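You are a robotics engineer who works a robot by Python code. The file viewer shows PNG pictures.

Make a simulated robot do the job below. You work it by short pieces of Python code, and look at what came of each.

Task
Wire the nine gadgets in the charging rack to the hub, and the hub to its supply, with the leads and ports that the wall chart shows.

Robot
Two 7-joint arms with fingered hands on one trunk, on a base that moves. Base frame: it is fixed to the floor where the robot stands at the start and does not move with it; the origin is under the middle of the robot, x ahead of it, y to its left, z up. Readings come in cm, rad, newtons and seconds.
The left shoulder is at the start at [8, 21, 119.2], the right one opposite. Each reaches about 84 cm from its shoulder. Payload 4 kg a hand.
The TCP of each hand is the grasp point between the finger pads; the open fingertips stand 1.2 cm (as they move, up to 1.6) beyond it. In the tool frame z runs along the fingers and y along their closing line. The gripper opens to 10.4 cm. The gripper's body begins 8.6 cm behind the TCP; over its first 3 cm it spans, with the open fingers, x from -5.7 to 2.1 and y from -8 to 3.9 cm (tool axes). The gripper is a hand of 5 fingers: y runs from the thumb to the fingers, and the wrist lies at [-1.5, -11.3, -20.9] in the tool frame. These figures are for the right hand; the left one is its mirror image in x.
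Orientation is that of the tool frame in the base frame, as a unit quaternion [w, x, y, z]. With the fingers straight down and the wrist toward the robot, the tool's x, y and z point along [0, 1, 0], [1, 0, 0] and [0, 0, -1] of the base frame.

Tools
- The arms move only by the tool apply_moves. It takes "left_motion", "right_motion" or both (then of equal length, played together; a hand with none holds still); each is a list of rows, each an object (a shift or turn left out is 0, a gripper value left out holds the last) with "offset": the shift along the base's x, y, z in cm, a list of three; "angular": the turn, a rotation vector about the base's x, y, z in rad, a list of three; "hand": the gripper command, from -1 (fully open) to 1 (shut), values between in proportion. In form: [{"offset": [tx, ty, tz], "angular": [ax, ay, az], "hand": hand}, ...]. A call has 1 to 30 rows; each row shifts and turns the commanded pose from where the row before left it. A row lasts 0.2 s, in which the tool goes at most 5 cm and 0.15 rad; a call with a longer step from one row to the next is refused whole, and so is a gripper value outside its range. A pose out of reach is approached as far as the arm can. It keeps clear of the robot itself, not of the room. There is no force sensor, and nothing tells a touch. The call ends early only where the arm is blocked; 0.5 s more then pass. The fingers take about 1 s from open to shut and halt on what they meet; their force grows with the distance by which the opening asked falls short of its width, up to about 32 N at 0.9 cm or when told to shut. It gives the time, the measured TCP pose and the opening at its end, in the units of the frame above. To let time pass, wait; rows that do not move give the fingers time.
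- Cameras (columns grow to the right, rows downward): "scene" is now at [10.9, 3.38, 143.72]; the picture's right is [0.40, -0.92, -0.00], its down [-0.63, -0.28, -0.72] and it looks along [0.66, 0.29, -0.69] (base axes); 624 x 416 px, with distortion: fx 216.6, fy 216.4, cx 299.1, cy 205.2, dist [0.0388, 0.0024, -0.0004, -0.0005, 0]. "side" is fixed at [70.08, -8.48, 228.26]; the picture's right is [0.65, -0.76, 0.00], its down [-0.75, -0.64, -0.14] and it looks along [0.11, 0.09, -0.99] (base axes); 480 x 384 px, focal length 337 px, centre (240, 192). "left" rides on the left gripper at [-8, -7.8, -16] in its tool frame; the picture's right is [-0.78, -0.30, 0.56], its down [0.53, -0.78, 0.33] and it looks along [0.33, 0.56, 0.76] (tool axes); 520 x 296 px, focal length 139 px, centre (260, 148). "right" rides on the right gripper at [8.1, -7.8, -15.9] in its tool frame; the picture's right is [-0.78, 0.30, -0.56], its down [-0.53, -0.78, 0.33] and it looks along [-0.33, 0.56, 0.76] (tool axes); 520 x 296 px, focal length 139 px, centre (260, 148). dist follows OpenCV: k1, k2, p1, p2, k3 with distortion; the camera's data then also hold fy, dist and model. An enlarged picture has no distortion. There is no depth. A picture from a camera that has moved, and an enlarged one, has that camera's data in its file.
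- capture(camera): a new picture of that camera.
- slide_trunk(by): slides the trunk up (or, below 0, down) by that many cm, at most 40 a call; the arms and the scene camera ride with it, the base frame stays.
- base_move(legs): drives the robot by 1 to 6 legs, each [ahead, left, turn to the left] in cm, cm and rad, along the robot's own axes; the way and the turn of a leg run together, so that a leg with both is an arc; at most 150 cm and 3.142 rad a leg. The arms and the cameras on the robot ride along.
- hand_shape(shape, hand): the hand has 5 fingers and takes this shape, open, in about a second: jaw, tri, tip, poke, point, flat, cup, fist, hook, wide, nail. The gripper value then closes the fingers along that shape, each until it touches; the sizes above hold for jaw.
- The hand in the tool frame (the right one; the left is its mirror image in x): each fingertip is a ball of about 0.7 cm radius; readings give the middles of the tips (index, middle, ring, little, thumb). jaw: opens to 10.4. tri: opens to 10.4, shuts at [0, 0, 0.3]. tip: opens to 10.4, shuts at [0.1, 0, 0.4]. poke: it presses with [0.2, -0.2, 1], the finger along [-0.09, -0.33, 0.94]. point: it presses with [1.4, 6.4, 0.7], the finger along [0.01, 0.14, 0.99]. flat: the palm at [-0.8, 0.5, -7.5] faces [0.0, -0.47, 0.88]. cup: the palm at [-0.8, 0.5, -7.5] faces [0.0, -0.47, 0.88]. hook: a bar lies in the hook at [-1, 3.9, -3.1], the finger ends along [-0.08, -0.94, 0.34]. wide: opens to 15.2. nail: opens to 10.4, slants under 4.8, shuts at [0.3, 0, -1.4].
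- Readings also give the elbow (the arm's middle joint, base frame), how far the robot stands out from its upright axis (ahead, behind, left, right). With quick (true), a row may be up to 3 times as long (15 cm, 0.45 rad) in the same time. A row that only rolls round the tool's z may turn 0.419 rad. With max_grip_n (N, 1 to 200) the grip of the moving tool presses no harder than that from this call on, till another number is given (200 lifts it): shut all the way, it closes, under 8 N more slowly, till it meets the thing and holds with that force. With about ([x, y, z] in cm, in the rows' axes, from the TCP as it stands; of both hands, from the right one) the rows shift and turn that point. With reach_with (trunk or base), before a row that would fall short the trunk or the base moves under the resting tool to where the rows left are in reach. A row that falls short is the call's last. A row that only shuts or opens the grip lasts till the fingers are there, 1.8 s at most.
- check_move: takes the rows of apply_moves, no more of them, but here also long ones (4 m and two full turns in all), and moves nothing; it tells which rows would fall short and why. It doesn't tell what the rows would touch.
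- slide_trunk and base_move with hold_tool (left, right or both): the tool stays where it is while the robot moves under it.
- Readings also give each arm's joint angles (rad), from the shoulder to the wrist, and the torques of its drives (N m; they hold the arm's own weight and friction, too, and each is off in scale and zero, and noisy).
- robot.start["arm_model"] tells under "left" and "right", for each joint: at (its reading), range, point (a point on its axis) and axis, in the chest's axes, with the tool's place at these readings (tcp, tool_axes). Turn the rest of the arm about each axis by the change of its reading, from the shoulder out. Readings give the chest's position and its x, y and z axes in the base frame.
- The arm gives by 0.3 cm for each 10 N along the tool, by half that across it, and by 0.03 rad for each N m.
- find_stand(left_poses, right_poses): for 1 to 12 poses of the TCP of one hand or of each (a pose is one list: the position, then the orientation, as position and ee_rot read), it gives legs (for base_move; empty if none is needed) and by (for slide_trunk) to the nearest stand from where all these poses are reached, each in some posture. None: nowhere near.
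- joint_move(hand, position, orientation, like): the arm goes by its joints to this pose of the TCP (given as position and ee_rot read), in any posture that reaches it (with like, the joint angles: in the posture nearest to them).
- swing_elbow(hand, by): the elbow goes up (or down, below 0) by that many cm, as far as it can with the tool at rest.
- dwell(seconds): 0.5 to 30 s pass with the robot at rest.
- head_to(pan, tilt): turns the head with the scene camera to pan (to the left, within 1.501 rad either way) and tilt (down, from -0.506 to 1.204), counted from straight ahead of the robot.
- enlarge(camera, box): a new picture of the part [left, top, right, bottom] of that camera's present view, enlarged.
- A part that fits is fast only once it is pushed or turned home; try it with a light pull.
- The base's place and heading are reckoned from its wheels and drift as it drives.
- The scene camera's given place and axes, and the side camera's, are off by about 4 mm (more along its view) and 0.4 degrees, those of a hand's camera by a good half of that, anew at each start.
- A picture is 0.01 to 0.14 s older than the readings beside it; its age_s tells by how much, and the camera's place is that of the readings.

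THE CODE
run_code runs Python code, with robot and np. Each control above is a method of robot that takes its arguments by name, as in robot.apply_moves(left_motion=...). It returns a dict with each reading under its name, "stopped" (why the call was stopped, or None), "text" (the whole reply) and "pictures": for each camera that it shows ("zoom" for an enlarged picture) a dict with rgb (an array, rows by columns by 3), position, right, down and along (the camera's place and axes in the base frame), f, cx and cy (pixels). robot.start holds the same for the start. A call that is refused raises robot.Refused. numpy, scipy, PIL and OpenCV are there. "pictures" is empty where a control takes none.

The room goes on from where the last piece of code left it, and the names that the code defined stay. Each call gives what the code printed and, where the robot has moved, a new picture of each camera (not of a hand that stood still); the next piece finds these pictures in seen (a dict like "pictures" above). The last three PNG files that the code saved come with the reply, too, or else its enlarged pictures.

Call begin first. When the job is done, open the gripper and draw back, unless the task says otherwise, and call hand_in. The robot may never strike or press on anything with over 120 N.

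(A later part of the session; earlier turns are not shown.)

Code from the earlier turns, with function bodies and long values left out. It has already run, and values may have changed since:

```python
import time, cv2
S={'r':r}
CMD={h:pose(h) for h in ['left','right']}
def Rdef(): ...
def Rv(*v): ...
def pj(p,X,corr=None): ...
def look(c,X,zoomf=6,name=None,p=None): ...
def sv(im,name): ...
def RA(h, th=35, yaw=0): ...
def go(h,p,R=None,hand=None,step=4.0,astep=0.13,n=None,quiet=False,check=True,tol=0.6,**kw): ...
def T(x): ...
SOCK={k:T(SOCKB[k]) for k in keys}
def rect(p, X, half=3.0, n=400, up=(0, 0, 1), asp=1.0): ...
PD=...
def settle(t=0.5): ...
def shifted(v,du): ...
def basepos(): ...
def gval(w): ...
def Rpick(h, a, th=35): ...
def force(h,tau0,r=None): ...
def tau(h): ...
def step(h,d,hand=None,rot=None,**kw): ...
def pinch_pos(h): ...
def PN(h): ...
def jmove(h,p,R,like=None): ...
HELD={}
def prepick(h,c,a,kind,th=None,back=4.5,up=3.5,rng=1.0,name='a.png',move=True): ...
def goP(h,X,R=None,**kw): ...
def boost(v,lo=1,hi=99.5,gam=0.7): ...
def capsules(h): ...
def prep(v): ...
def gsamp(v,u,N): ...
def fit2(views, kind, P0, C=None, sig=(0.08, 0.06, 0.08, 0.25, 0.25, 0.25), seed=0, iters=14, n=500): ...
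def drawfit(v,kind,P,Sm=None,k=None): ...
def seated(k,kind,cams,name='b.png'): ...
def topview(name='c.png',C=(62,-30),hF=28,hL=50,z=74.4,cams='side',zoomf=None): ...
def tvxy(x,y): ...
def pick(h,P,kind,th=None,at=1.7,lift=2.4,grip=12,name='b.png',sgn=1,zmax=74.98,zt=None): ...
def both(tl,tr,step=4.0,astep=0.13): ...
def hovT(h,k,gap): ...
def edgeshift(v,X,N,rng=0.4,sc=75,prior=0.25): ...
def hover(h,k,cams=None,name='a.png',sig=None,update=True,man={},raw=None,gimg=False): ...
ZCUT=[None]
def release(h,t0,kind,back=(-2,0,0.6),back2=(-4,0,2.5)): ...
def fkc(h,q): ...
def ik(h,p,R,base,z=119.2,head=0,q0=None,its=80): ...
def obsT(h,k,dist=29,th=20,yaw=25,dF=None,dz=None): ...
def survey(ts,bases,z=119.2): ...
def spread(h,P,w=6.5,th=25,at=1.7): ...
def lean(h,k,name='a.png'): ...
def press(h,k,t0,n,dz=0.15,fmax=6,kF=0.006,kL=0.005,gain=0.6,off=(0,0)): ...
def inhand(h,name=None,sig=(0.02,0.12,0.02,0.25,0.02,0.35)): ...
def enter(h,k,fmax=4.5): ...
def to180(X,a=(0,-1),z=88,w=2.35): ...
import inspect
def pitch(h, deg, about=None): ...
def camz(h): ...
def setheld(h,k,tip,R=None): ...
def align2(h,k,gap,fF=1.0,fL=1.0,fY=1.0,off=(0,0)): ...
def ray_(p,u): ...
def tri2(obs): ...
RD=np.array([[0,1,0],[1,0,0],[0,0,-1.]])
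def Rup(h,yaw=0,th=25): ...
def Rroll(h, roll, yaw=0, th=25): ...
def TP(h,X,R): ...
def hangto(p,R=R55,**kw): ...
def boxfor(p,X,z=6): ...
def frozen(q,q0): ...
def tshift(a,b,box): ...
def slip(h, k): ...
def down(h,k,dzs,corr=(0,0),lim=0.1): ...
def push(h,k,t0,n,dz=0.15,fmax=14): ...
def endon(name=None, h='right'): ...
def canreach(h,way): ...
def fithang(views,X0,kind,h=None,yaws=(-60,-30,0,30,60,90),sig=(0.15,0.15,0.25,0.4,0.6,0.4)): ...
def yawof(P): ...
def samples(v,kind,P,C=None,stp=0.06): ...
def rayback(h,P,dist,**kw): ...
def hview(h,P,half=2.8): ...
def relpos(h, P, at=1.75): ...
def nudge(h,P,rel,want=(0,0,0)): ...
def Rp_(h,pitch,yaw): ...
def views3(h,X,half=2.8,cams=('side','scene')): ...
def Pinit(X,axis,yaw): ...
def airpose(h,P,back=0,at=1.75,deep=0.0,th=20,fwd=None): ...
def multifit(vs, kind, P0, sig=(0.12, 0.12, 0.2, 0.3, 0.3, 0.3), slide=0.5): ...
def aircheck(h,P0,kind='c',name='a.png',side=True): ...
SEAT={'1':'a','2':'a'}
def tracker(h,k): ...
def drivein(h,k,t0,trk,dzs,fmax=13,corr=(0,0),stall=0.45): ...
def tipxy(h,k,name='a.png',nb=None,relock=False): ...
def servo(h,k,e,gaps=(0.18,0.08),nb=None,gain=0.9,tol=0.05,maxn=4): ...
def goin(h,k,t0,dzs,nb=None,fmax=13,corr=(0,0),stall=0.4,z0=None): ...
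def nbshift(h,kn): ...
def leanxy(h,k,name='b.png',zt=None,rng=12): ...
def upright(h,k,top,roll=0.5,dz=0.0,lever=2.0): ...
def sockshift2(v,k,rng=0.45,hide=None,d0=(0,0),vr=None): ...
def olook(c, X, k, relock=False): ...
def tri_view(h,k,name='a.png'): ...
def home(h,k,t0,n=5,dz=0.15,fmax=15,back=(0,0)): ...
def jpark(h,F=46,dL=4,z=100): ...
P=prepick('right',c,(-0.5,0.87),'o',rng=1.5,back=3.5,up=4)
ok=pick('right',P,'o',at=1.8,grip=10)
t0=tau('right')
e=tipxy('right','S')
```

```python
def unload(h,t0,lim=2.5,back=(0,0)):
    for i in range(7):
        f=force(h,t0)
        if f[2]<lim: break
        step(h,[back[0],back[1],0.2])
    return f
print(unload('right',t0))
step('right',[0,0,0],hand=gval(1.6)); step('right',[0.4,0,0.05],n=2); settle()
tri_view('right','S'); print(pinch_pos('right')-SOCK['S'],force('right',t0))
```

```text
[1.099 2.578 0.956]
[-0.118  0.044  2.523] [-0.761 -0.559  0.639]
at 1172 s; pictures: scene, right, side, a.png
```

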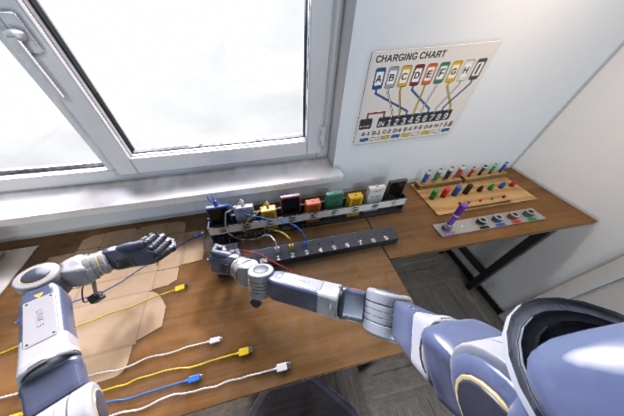

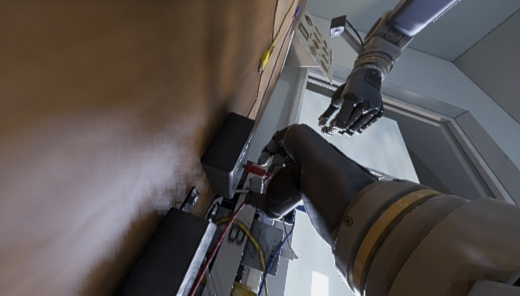

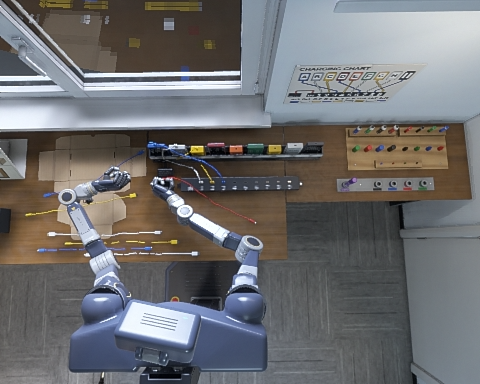

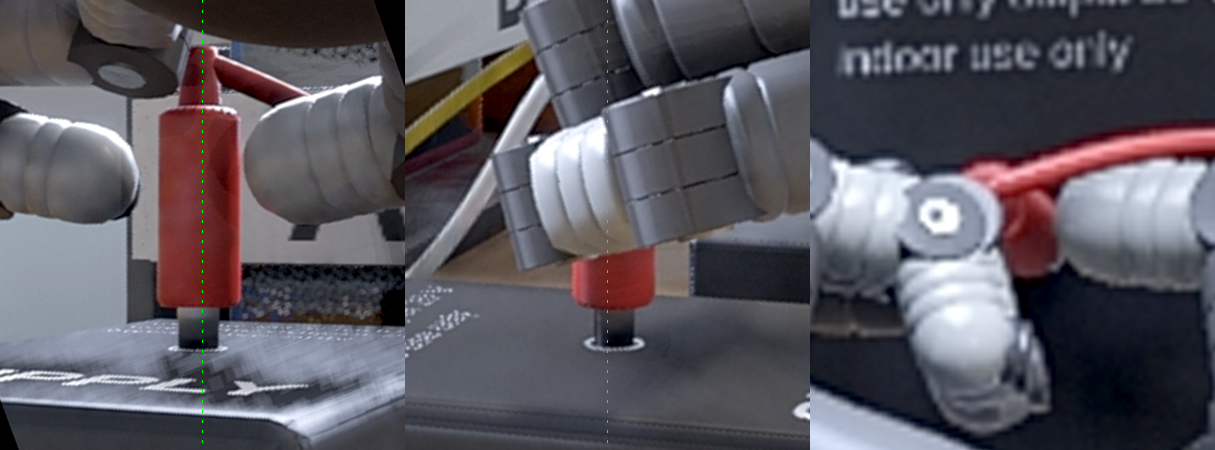

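```python
step('right',[0.12,0.03,-0.05])
step('right',[0,0,0],hand=1.0,max_grip_n=3); print(S['r']['right_opening'],force('right',t0))
step('right',[0,0,0],hand=1.0,max_grip_n=22); t0=tau('right')
src=inspect.getsource(home).replace("S['r'][h+'_opening']<0.3","S['r'][h+'_opening']<0.12"); exec(src)
home('right','S',t0,n=7,dz=0.2,fmax=14,back=(-0.03,-0.02))
```

```text
0.87 [-0.976 -0.441  0.942]
  f [-3.4 -2.   5.4] pinch [-0.22 -0.01  2.18] open 0.49
  f [-2.4 -0.8  6.4] pinch [-0.17 -0.06  2.19] open 0.45
  f [-1.3  0.2  7.3] pinch [-0.18  0.06  2.17] open 0.45
  f [-2.6 -0.8 10.7] pinch [-0.11  0.15  2.16] open 0.45
  f [-3.  -1.9 12.8] pinch [-0.17  0.04  1.92] open 0.41
  f [-2.3 -1.5 13.3] pinch [-0.25  0.01  1.71] open 0.4
  f [-2.2 -0.3 10.1] pinch [-0.26  0.08  1.51] open 0.38
at 1178 s; pictures: scene, right, side, a.png
```

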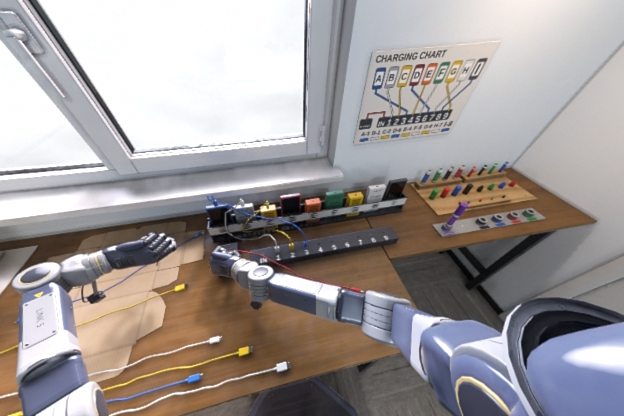

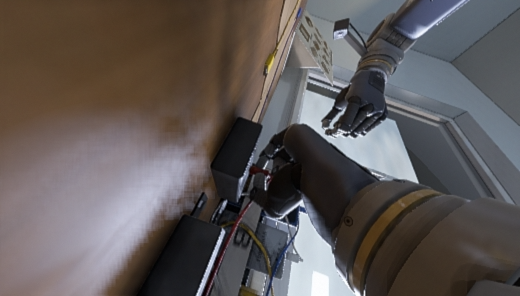

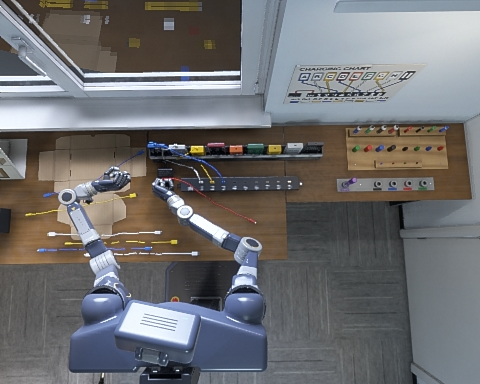

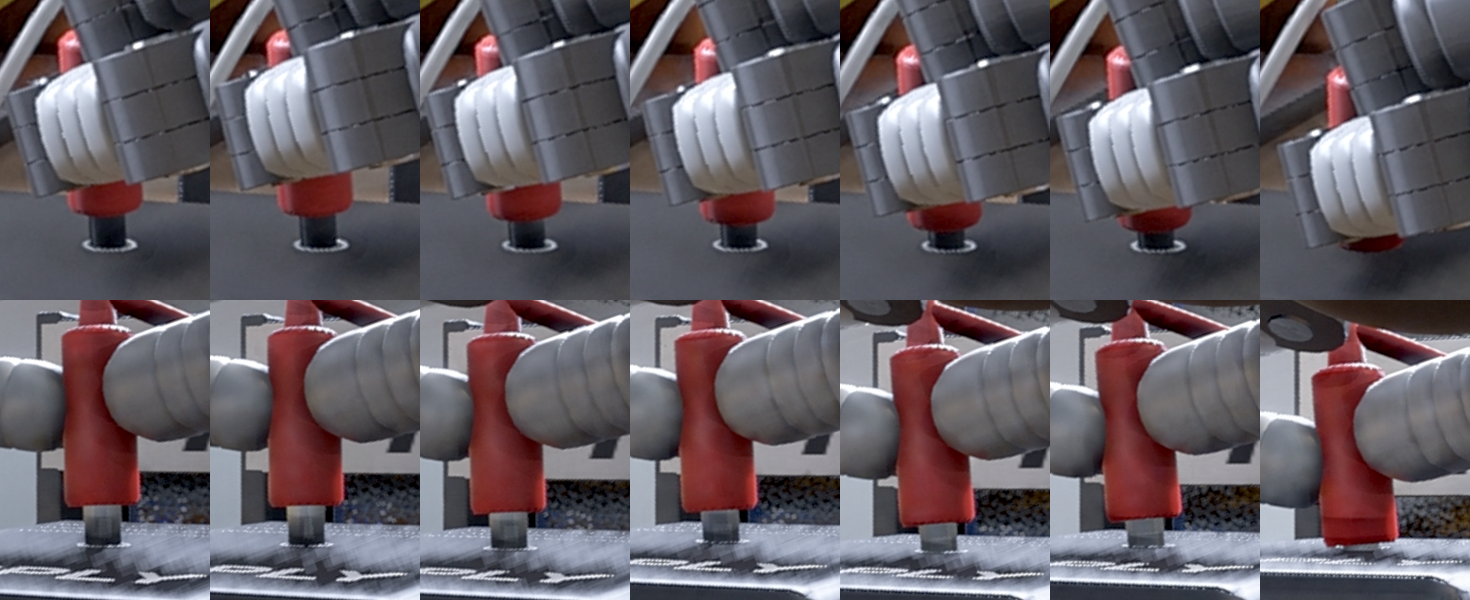

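```python
home('right','S',t0,n=3,dz=0.18,fmax=14,back=(-0.05,-0.06))
release('right',t0,'o'); SEAT['S']='o'
step('right',[-3,-2,4]); settle()
seated('S','o',['left','right'],name='b.png')
```

```text
f [-1.8 -0.7 12.6] pinch [-0.29  0.17  1.53] open 0.41
  f [-0.   1.6 14.4] pinch [-0.3   0.08  1.45] open 0.41
at 1186 s; pictures: scene, right, side, a.png, b.png
```

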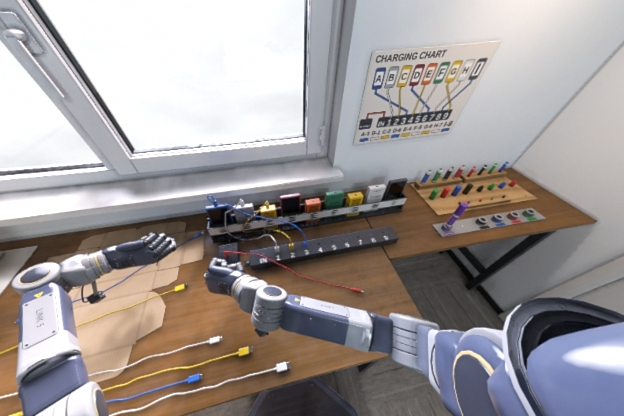

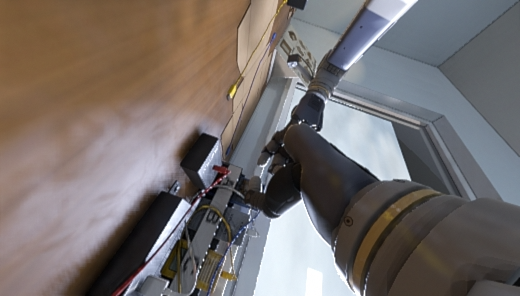

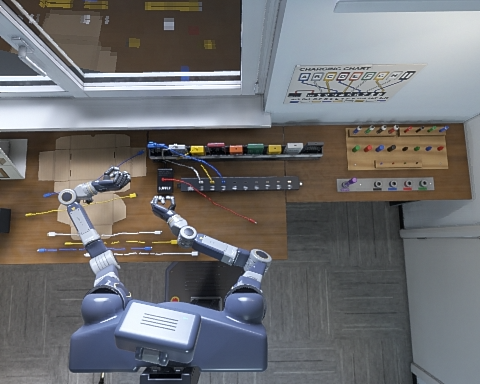

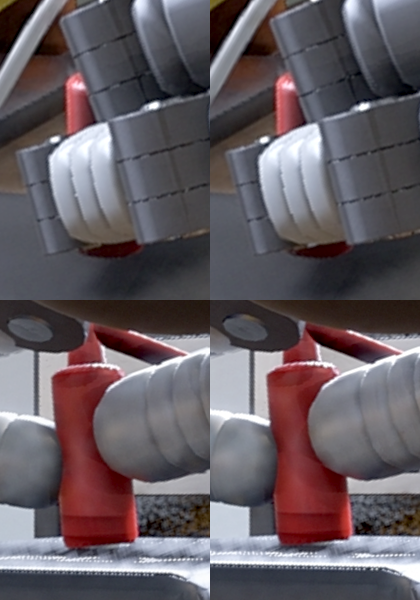

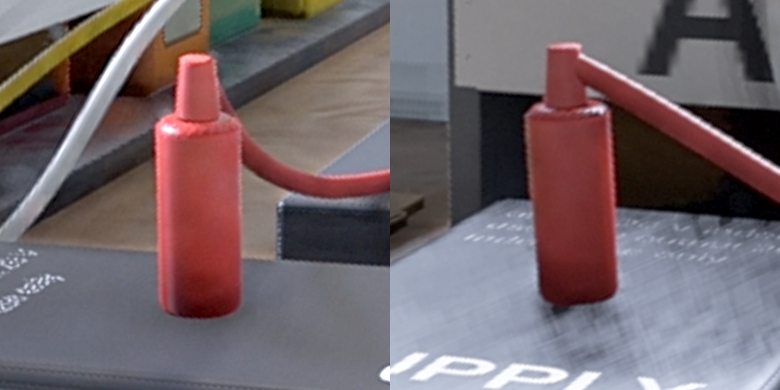

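```python
goP('right',[64,-35,95],RA('right',35,5),quiet=True); 
go('right',[62,-80,103],Rv(0,0,10)@Rv(0,-20,0)@Rdef())
go('left',[68,0,100],Rv(0,0,-20)@RA('left',30),quiet=True); settle()
topview('c.png',(62,-42),16,32)
b=basepos()[0]; zc=S['r']['chest position'][2]
R=Rpick('left',(-0.45,-0.9),25)
for q0 in ([0.3,0.4,-0.2,1.6,0.5,-1.2,-0.3],S['r']['left_joint angles']):
    q,e,m,el=ik('left',[56,-57,74],R,b,zc,q0=q0); print(q.round(2),round(e,2),round(m,2),el.round(0))
```

```text
right p [ 61.918 -79.735 102.66 ] err [-0.082  0.265 -0.34 ] rot err deg [-0.09   0.168  0.027] open 1.59 q [ 1.435  0.744 -0.508  1.754  1.187 -1.581 -0.564]
[-0.49  0.44 -0.71  1.19  0.12 -0.79  0.89] 0.0 1.16 [ 38. -15.  91.]
[ 1.46 -0.63 -1.84  1.25 -2.86  0.79  3.  ] 19.2 0.0 [ 24. -28.  95.]
at 1194 s; pictures: scene, right, left, side, c.png
```

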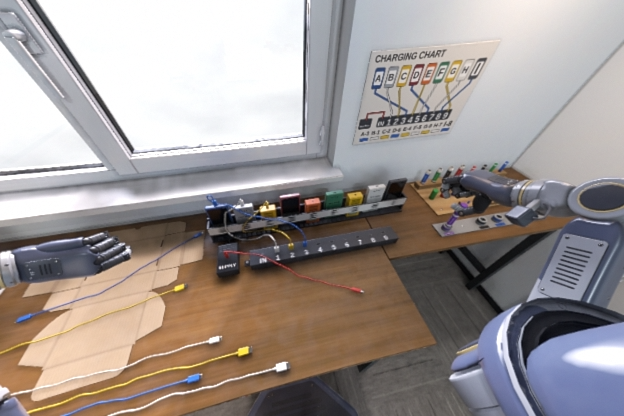

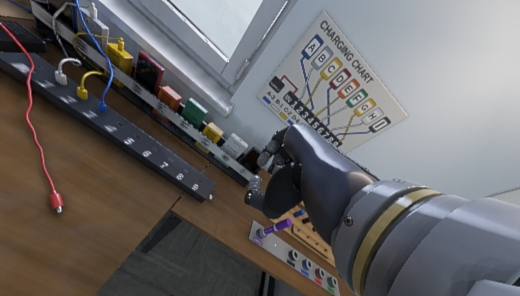

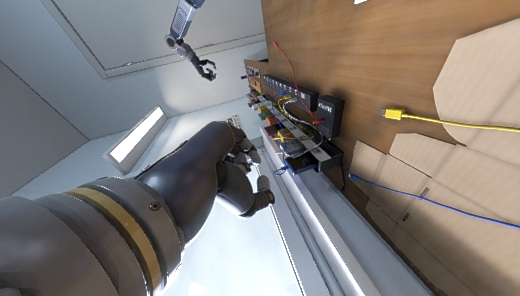

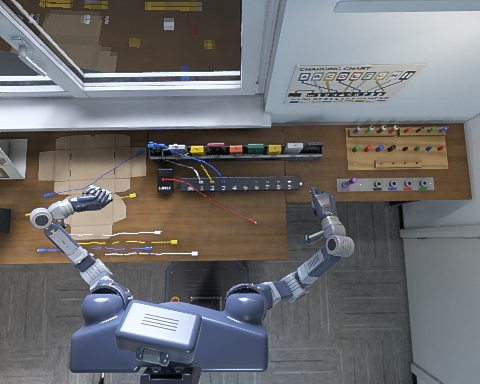

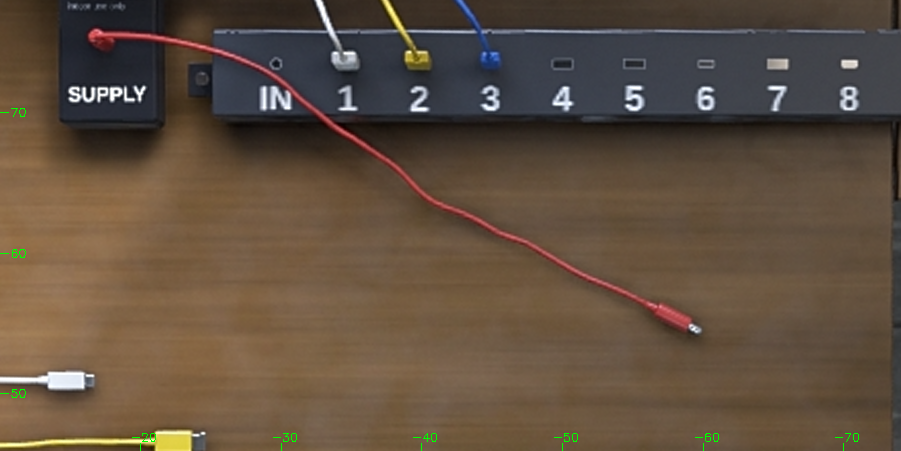

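```python
def jto(h,p,R,q0):
    b=basepos()[0]; q,e,m,el=ik(h,p,R,b,S['r']['chest position'][2],q0=q0)
    try: jmove(h,np.array(p,float),R,like=q); return True
    except robot.Refused as ex: print('refused',q.round(2),str(ex)[:80]); return False
QS=[0.3,0.4,-0.2,1.6,0.5,-1.2,-0.3]
for p,R in (([62,-25,98],Rv(0,-20,0)@Rpick('left',(0,-1),25)),([70,-10,105],Rv(0,-40,0)@Rpick('left',(0,-1),25)),([72,-5,108],Rroll('left',70,-10))):
    if jto('left',p,R,QS): break
```

```text
left p [ 62.205 -25.004  97.98 ] err [ 0.205 -0.004 -0.02 ] rot err deg [0.229 0.076 0.158] open 1.82 q [ 0.351 -0.04  -0.527  2.365  0.175 -1.269  0.3  ]
at 1200 s; pictures: scene, left, side
```

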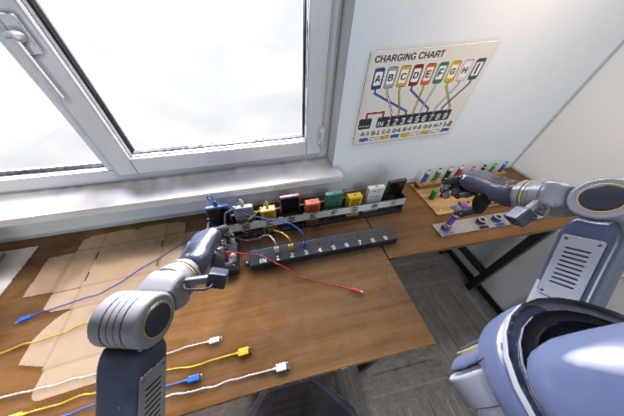

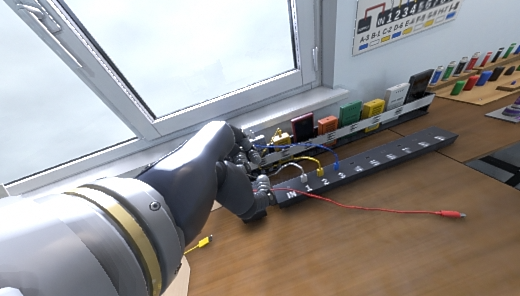

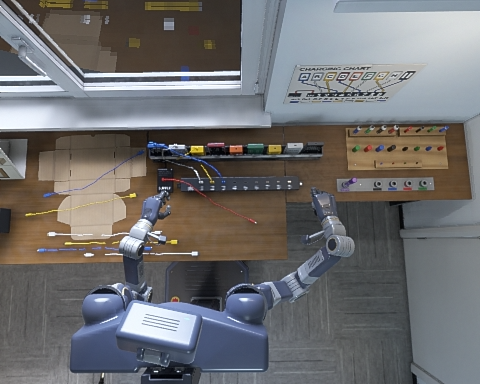

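```python
c=tvxy(673,317); a=tvxy(698,330)-tvxy(655,307); a/=np.linalg.norm(a); print(c,a)
goP('left',[57,-48,88],Rpick('left',a,25),quiet=True)
P=prepick('left',c,a,'o',rng=1.5,back=3.5,up=4)
```

```text
[ 55.458 -57.858] [-0.472 -0.882]
left p [ 56.934 -55.087  77.43 ] err [ 0.02   0.049 -0.263] rot err deg [ 0.045  0.131 -0.009] open 2.17 q [-0.295  0.436 -0.836  1.36   0.213 -0.902  0.815]
plug mid [ 55.465 -57.705  74.6  ] dir deg -116.7 [(141, 0.01, 0.95)]
at 1203 s; pictures: scene, left, side, a.png
```

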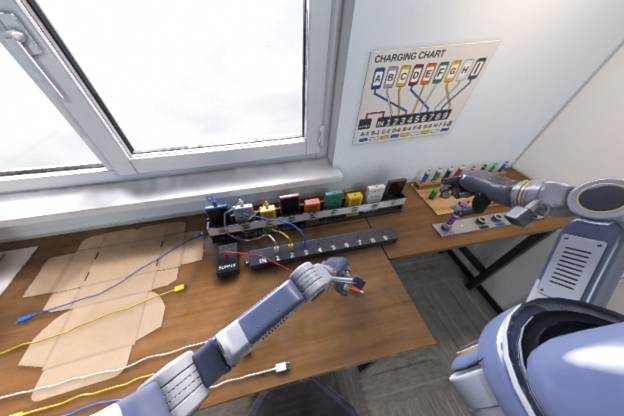

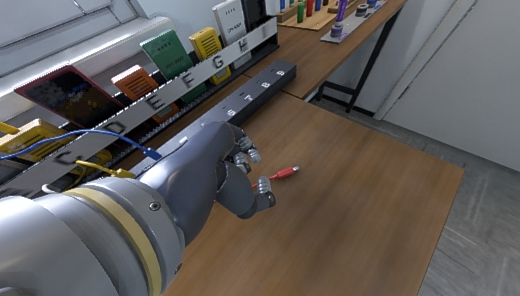

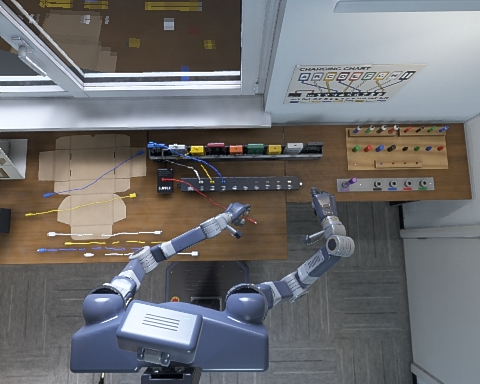

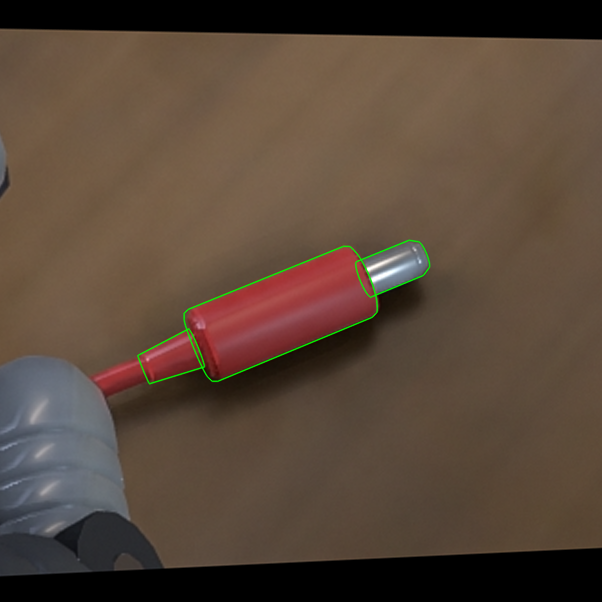

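```python
ok=pick('left',P,'o',at=1.8,grip=7); assert ok
goP('left',[56,-45,86],Rpick('left',(0,-1),25),quiet=True)
goP('left',[55,-22,88],Rv(0,-10,0)@Rpick('left',(0,-1),25),quiet=True)
both(TP('left',[65,-25,89],RA('left',30,-10)),(np.array([68,-62,99.]),RA('right',30,20)),astep=0.14)
both(TP('left',[72.5,-30,84],RA('left',25,0)),obsT('right','IN',dF=-9,dist=29,dz=8.5,th=12)); settle(); inhand('left')
go('left',*hovT('left','IN',1.1)); settle()
r=hover('left','IN')
```

```text
touch at [ 55.798 -57.463  74.838] aim [ 55.69  -57.259  74.85 ] [-1.5  1.7  8.1]
opening 0.6 0.6 [-0.39, 0.86, -1.41] [-0.32, -1.29, -1.49]
left p [ 66.423 -25.262  88.22 ] err [ 0.078 -0.025 -0.246] rot err deg [ 0.223 -0.025 -0.163] open 0.4 q [-0.541 -0.113  0.529  1.963  0.946 -1.086 -2.18 ]
right p [ 67.959 -61.887  98.85 ] err [-0.041  0.113 -0.15 ] rot err deg [ 0.394 -0.072  0.153] open 1.59 q [ 1.194  0.63  -0.661  1.614  1.609 -1.702 -2.295]
left p [ 73.751 -29.911  83.6  ] err [-0.156  0.089  0.013] rot err deg [-0.21   0.027  0.122] open 0.41 q [-0.632  0.023  0.393  1.637  0.768 -0.611 -2.131]
right p [ 76.142 -44.616  90.55 ] err [-0.183  0.035  0.198] rot err deg [0.328 0.156 0.024] open 1.59 q [ 0.833  0.387 -0.78   1.41   1.618 -1.194 -2.819]
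inhand [(119, 0.94)] [-0.039 -0.01   0.318]
left p [ 74.228 -30.383  80.9  ] err [-0.116  0.055 -0.004] rot err deg [-0.152  0.174  0.109] open 0.41 q [-0.628  0.033  0.384  1.541  0.857 -0.548 -2.241]
  left ref score 0.81 shift cm [0.1   0.104]
  right ref score 0.81 shift cm [-0.101 -0.032]
  fit [(117, 1.0), (91, 0.99)] moved [ 0.245 -0.073  0.067] opening 0.41
tip-sock [ 0.204 -0.125  1.181]  lean of tip F -3.5 L 0.3 yaw 0.1
at 1223 s; pictures: scene, right, left, side, b.png, a.png
```

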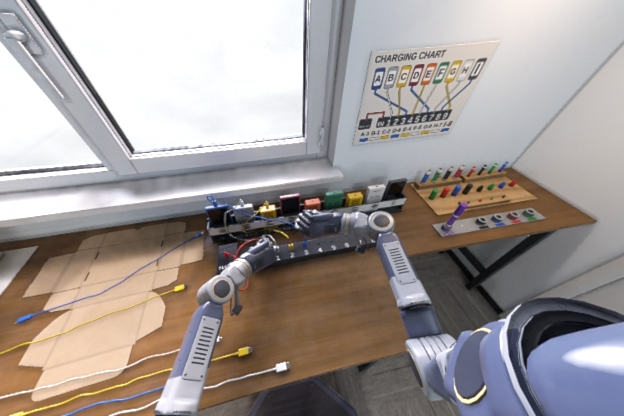

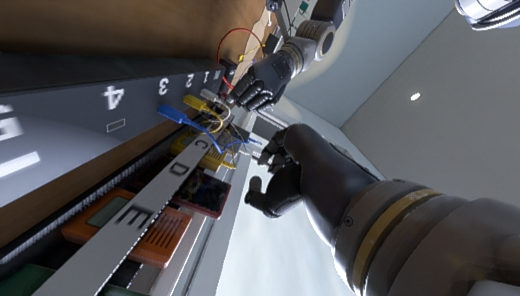

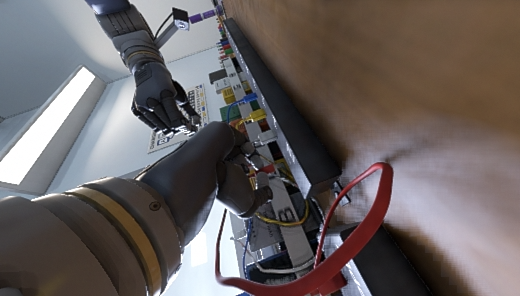

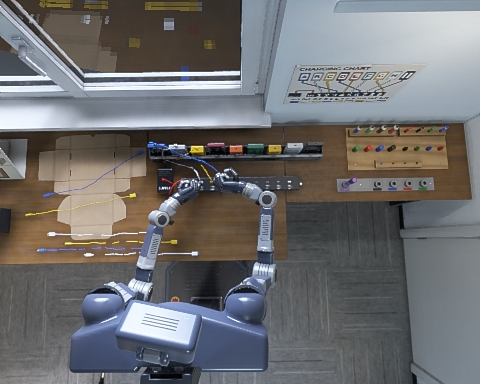

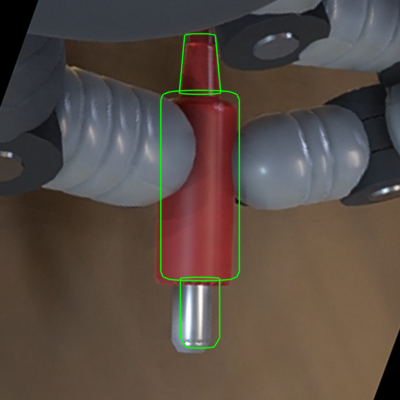

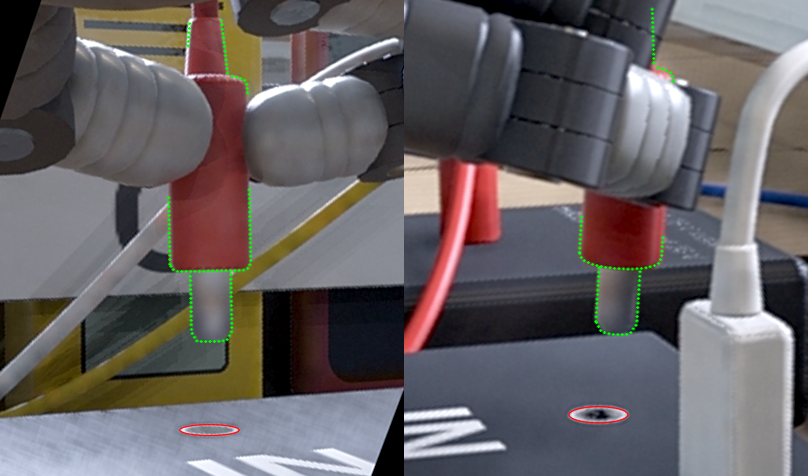

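```python
align2('left','IN',0.45,fF=0.5,fL=0.0)
e=tipxy('left','IN',lockrng=0.25)
e=servo('left','IN',e,gaps=(0.2,),maxn=2,tol=0.08,gain=0.8)
t0=tau('left')
e,f=goin('left','IN',t0,[e[2]+0.12,0.15,0.15,0.15],corr=(-0.8*e[0],-0.8*e[1]),fmax=3.5)
```

```text
own lock 0.74 [-0.077  0.103]
  observer lock 0.77 [-0.094 -0.031]
tip offset F 0.012 L 0.017 gap own 0.39 obs 0.39 match 1.0 1.0
  own lock 0.7 [-0.014  0.165]
tip offset F 0.010 L 0.015 gap own 0.29 obs 0.29 match 1.0 1.0
cmd -0.41 f [-0.3  0.1  1.3] open 0.41   own lock 0.53 [-0.03  0.14]
tip offset F 0.000 L 0.004 gap own -0.03 obs -0.04 match 1.0 1.0
cmd -0.56 f [ 0.1 -0.5  3.3] open 0.41   own lock 0.57 [-0.188  0.227]
tip offset F -0.026 L -0.105 gap own 0.04 obs -0.17 match 1.0 1.0
cmd -0.71 f [ 1.4 -0.5  3.4] open 0.34   own lock 0.55 [0.044 0.018]
tip offset F 0.009 L 0.007 gap own -0.28 obs -0.29 match 1.0 1.0
cmd -0.86 f [-0.8  0.8  4.8] open 0.39   own lock 0.56 [-0.208  0.177]
tip offset F -0.035 L -0.196 gap own -0.14 obs -0.32 match 1.0 1.0
at 1227 s; pictures: scene, left, side, a.png, b.png
```

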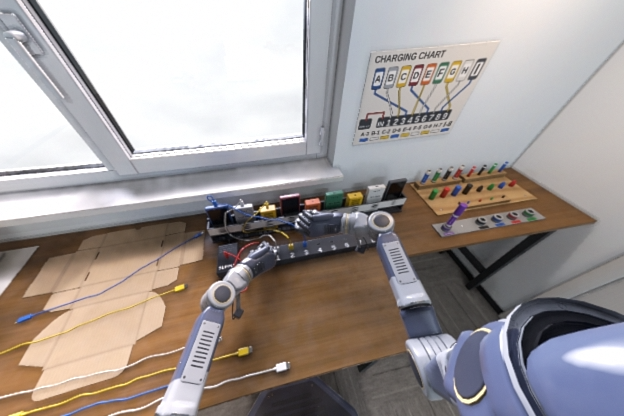

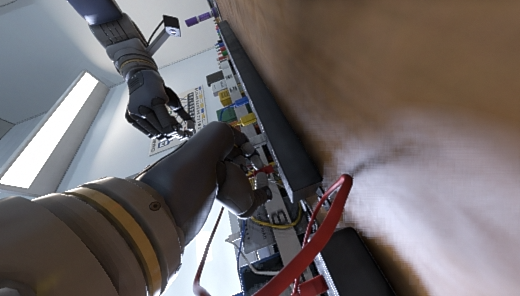

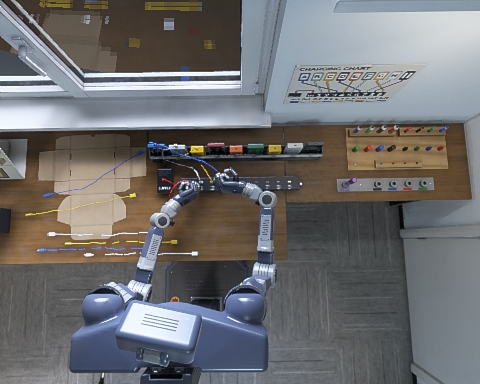

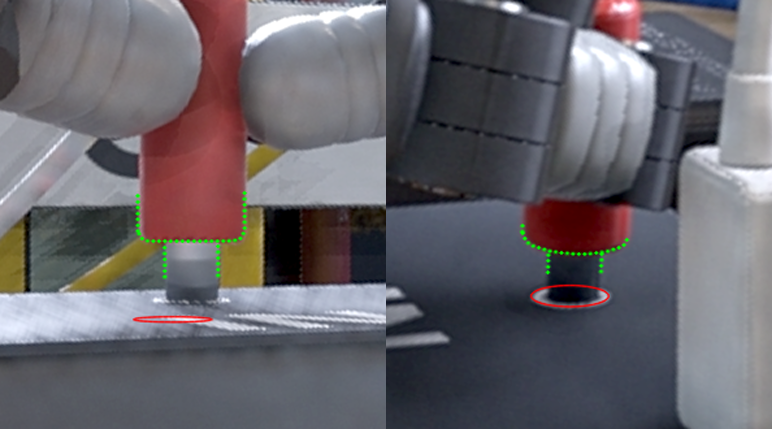

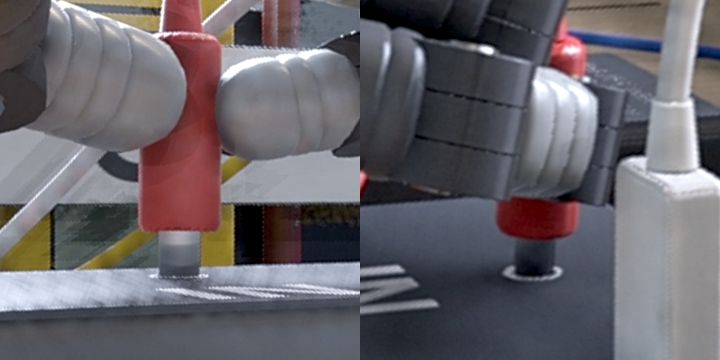

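```python
step('left',[-0.12,0.05,-0.15],n=2); print(force('left',t0))
print(unload('left',t0))
step('left',[0,0,0],hand=gval(1.6)); step('left',[0.42,0,-0.1],n=2); settle()
tri_view('left','IN'); print(pinch_pos('left')-SOCK['IN'],force('left',t0))
```

```text
[ 2.037 -1.682  5.258]
[ 1.634 -0.532  0.966]
[-0.121 -0.19   2.038] [-3.525  2.285  1.407]
at 1231 s; pictures: scene, left, side, a.png
```

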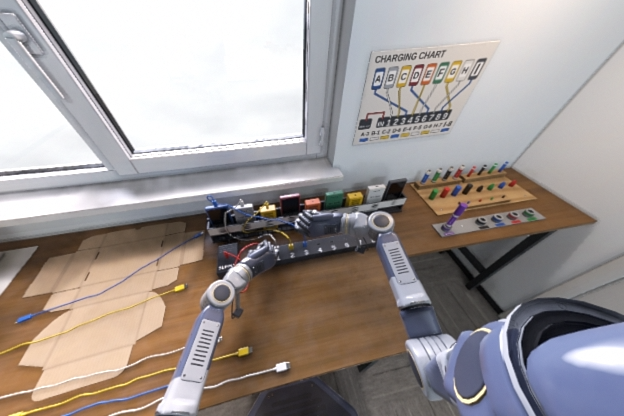

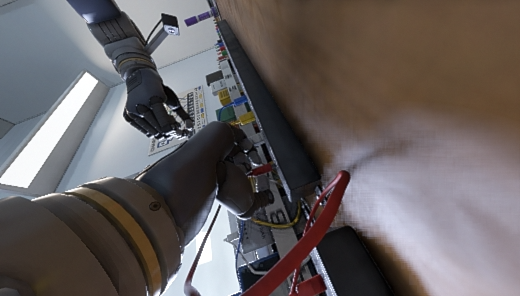

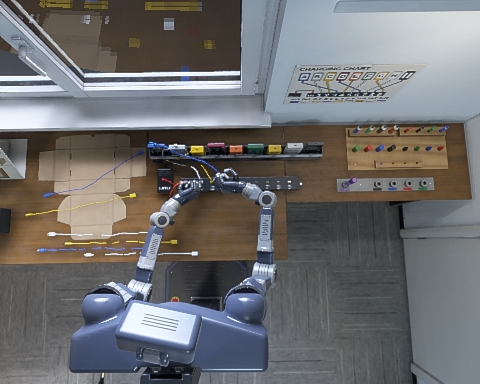

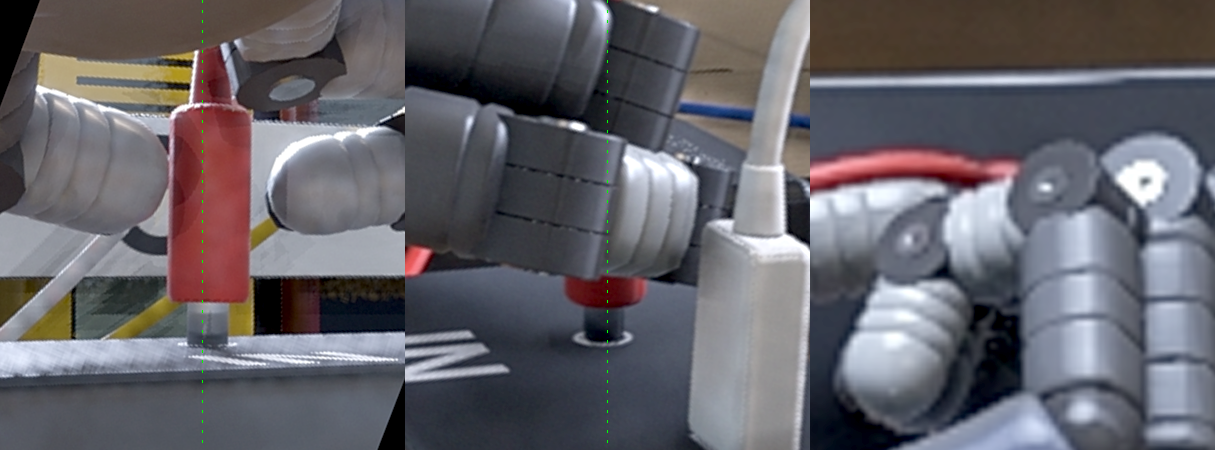

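```python
def standing(h,k,kind,depth):
    P0=(SOCK[k]+[0,0,PD[kind]['l']-depth],RD); ZCUT[0]=SOCK[k][2]+0.1
    v=hview(h,P0); v['C']=capsules(h); Sm=samples(v,kind,P0); d,s=edgeshift(v,P0[0]+Sm[0]@P0[1].T,Sm[1],rng=0.4,prior=0.5)
    rt=T(np.array(v['position'])+np.array(v['right']))-T(np.array(v['position'])); P0=(P0[0]+rt*d[0]/75+[0,0,-d[1]/75],RD)
    P,q,Sm=fit2([v],kind,P0,None,sig=(0.03,0.05,0.04,0.3,0.3,0.2)); ZCUT[0]=None
    rel=relpos(h,P); print('own fit',q,'rel',rel.round(2),'at',(P[0]-SOCK[k]).round(2)); sv(drawfit(v,kind,P,Sm[0]),'b.png'); return P,rel
P,rel=standing('left','IN','o',0.35)
```

```text
own fit [(102, 1.0)] rel [-0.3  -0.07  0.15] at [ 0.03 -0.09  0.59]
at 1231 s; pictures: b.png
```

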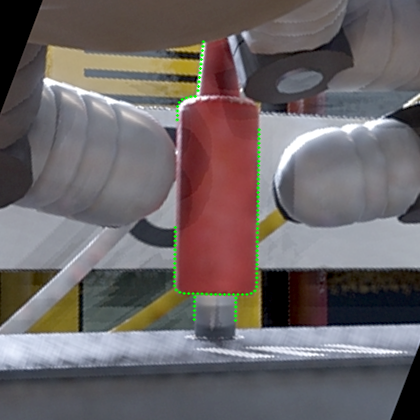

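```python
step('left',[0.1,0.05,0.35],hand=gval(1.25),n=2)
step('left',[0,0,0],hand=1.0,max_grip_n=3); print(S['r']['left_opening'],force('left',t0))
step('left',[0,0,0],hand=1.0,max_grip_n=22); t0=tau('left')
home('left','IN',t0,n=9,dz=0.2,fmax=14.5,back=(-0.035,0.035))
```

```text
0.8 [-0.612  0.244  0.953]
  f [ 0.7 -1.2  2.7] pinch [-0.14 -0.14  2.5 ] open 0.58
  f [ 6.1 -4.1  3.6] pinch [-0.21 -0.15  2.49] open 0.56
  f [ 4.9 -3.9  6.4] pinch [-0.24 -0.15  2.45] open 0.56
  f [ 3.3 -2.6  9.7] pinch [-0.08 -0.22  2.37] open 0.59
  f [ 4.  -3.4 12.2] pinch [-0.29 -0.25  2.2 ] open 0.59
  f [ 3.7 -2.7 14.6] pinch [-0.09 -0.08  2.11] open 0.59
at 1237 s; pictures: scene, left, side, a.png
```

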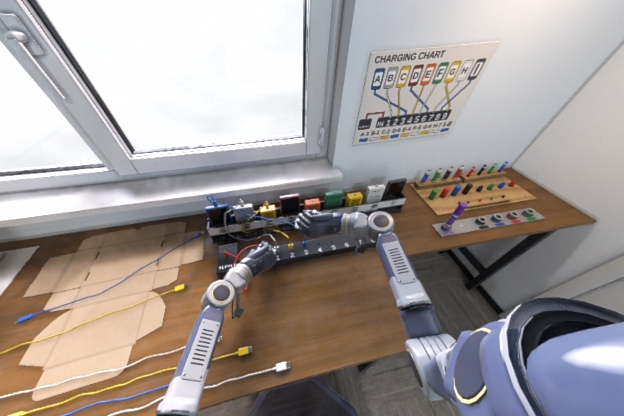

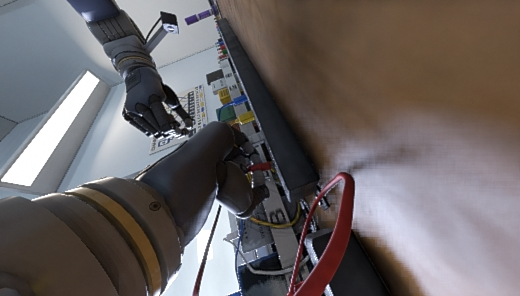

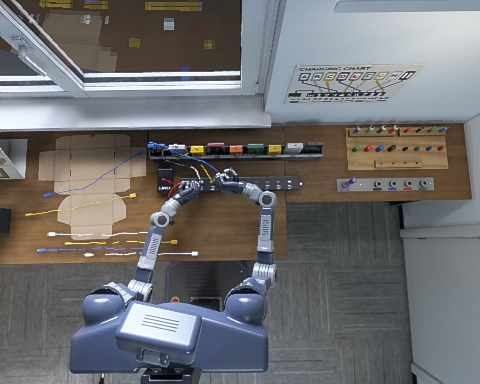

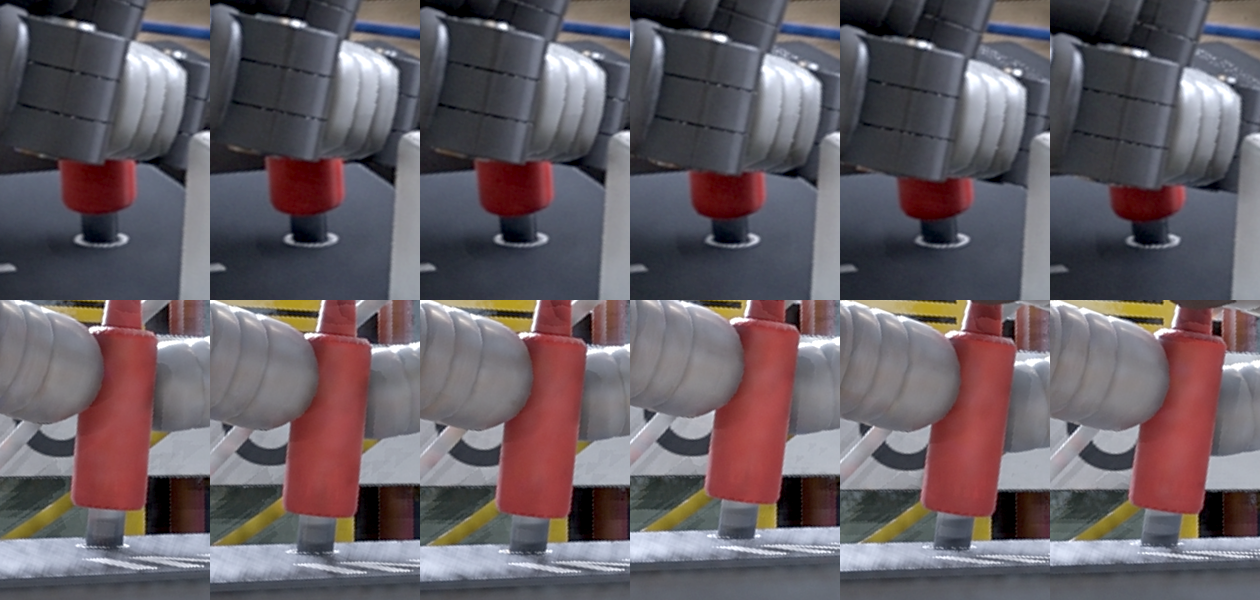

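```python
def state(h,k,depth=0.35,name='b.png'):
    # lean of the plug's top (F,L, deg) and depth, with the tip known to be in the socket
    o='left' if h=='right' else 'right'; kind=HELD[h]['kind']; l=PD[kind]['l']; X=SOCK[k]+[0,0,0.9]; A=[];b=[];ims=[];ds=[]
    Pv=(SOCK[k]+[0,0,l-depth],RD); ZCUT[0]=SOCK[k][2]+0.05; C=capsules(h)
    for c in (h,o):
        if c==o:
            q,ob=olook(c,X,k); v=shifted(boost(rect(q,X,2.2,330,asp=0.9)),ob[k]); dxs=np.arange(-1,1.1,1.0)
        else:
            v=boost(rect(look(c,X+[0,0,0.6],6),X+[0,0,0.6],2.2,330,asp=0.9)); dxs=np.arange(-28,29,1.0)
        v=prep(v); Sm=samples(v,kind,Pv,C if c==h else None); z=(Pv[0]+Sm[0]@Pv[1].T)[:,2]-SOCK[k][2]
        m=(z<(3.0 if c==h else l-depth+0.45)); N=Sm[1][m]; u=pj(v,Pv[0]+Sm[0][m]@Pv[1].T); u0=pj(v,SOCK[k]+[0,0,-0.15]); body=Sm[0][m][:,2]<0.02
        vert=np.abs(N[:,0])>0.8; best=(-1e9,); dys=np.arange(-24,25,1.0)
        for an in np.arange(-12,12.1,0.5):
            t=np.radians(an); Rm=np.array([[np.cos(t),-np.sin(t)],[np.sin(t),np.cos(t)]]); U=(u-u0)@Rm.T+u0
            s=np.sqrt(np.minimum(gsamp(v,U[vert][None]+np.stack([dxs,0*dxs],1)[:,None],N[vert][None]),12)+0.3).sum(1)-2*(dxs/20)**2-1.0*(an/10)**2
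            i=s.argmax()
            if s[i]>best[0]: best=(s[i],an,dxs[i],U+[dxs[i],0])
        s,an,dx,U=best; hz=(~vert)&body&(z[m]<l-depth+0.3); dy=0
        if hz.sum()>3:
            s=np.sqrt(np.minimum(gsamp(v,U[hz][None]+np.stack([0*dys,dys],1)[:,None],N[hz][None]),12)+0.3).sum(1)-2*(dys/20)**2; dy=dys[s.argmax()]
        im=v['rgb'].copy()
        for w in U+np.array([0,dy])*body[:,None]: cv2.circle(im,(int(w[0]*16),int(w[1]*16)),12,(0,255,0),-1,cv2.LINE_AA,4)
        ims.append(im); rt=T(np.array(v['position'])+np.array(v['right']))-T(np.array(v['position'])); A.append(rt[:2]); b.append(an); ds.append(depth+dy/75)
    top=np.linalg.solve(np.array(A),np.array(b)); ZCUT[0]=None; S['stims']=ims
    if name: sv(np.hstack(ims),name)
    return top,ds[1],b
print(state('left','IN',0.45))
step('left',[0.33,0.14,0],n=2); print(force('left',t0)); print(state('left','IN',0.45,name='a.png'))
```

```text
(array([-4.691, -7.752]), np.float64(0.53), [np.float64(9.0), np.float64(-2.0)])
[ 4.651 -4.732 12.479]
(array([-4.049, -5.826]), np.float64(0.5166666666666667), [np.float64(7.0), np.float64(-2.0)])
at 1238 s; pictures: scene, side, b.png, a.png
```

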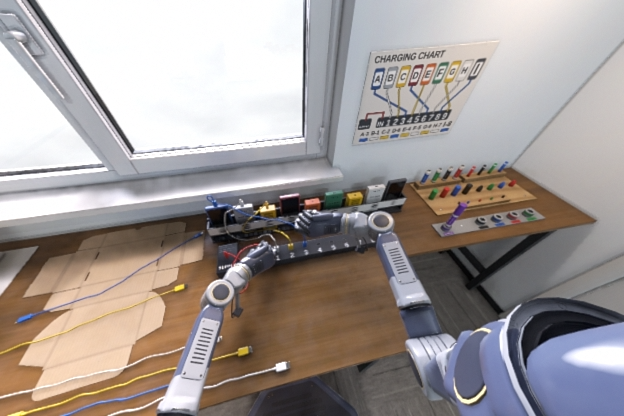

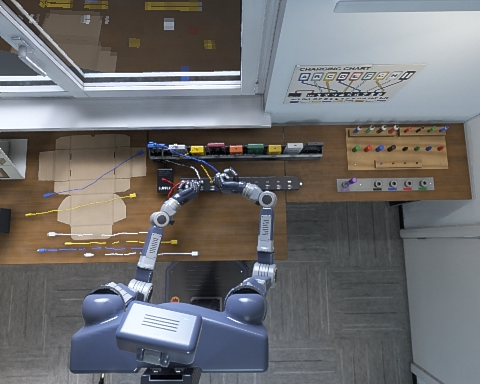

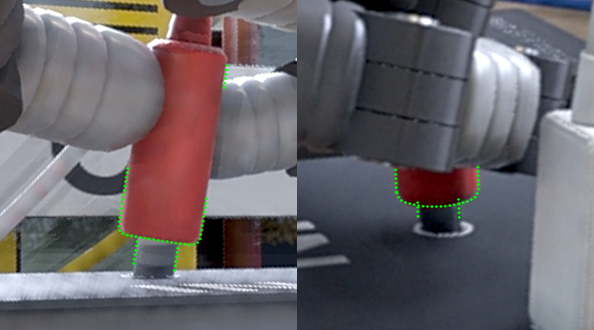

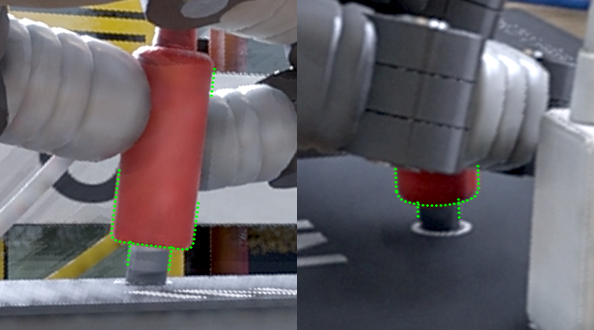

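```python
print(unload('left',t0,back=(0.0,0.0)))
step('left',[0,0,0],hand=gval(1.6)); settle()
print(state('left','IN',0.5,name='a.png'),force('left',t0),pinch_pos('left')-SOCK['IN'])
P,rel=standing('left','IN','o',0.5)
```

```text
[ 5.704 -3.956 -0.295]
(array([ 4.235, -1.525]), np.float64(0.44666666666666666), [np.float64(-0.5), np.float64(4.5)]) [ 0.547 -0.184 -1.262] [0.088 0.295 2.039]
own fit [(94, 0.95)] rel [-0.24  0.31  0.13] at [ 0.23 -0.01  0.52]
at 1241 s; pictures: scene, left, side, a.png, b.png
```

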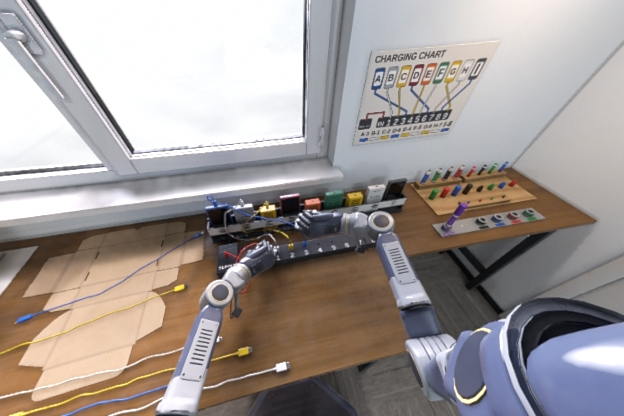

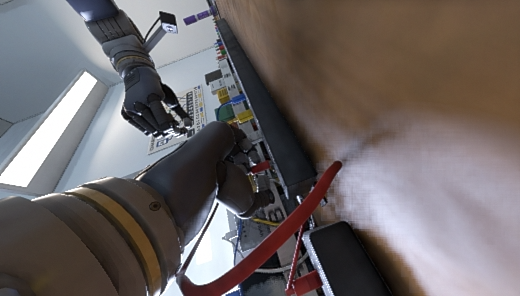

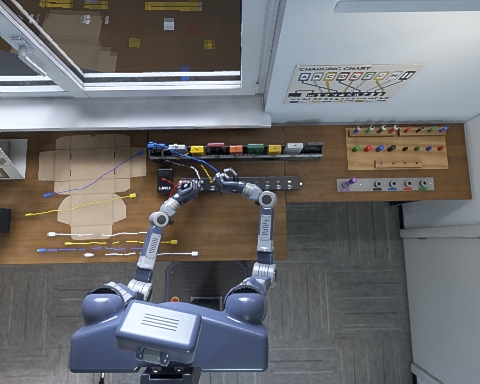

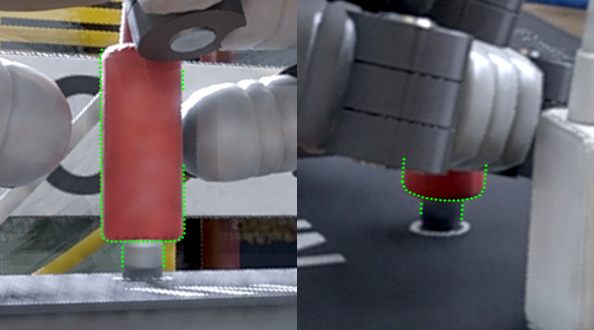

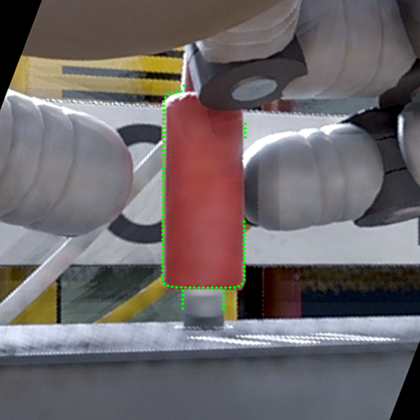

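```python
def rollabout(h,deg,d=(0,0,0),**kw):
    # positive: thumb side down
    p,R=CMD[h]; X=p+R@PN(h); dR=Rv(deg*(1 if h=='right' else -1),0,0)
    go(h,X+np.array(d,float)+dR@(p-X),dR@R,quiet=True,check=False,tol=2.0,n=2,**kw); settle()
rollabout('left',7,(-0.22,-0.3,0.25))
P,rel=standing('left','IN','o',0.45); print(pinch_pos('left')-SOCK['IN'])
step('left',[0,0,0],hand=1.0,max_grip_n=3); print(S['r']['left_opening'],force('left',t0))
step('left',[0,0,0],hand=1.0,max_grip_n=19); print(force('left',t0)); print(state('left','IN',0.45,name='a.png'))
```

```text
own fit [(113, 1.0)] rel [ 0.11 -0.09  0.21] at [ 0.09 -0.08  0.45]
[-0.122 -0.144  2.314]
0.65 [ 4.599 -1.91  -2.681]
[ 2.613  0.257 -2.05 ]
(array([1.851, 0.81 ]), np.float64(0.41000000000000003), [np.float64(-1.5), np.float64(1.5)])
at 1244 s; pictures: scene, left, side, b.png, a.png
```

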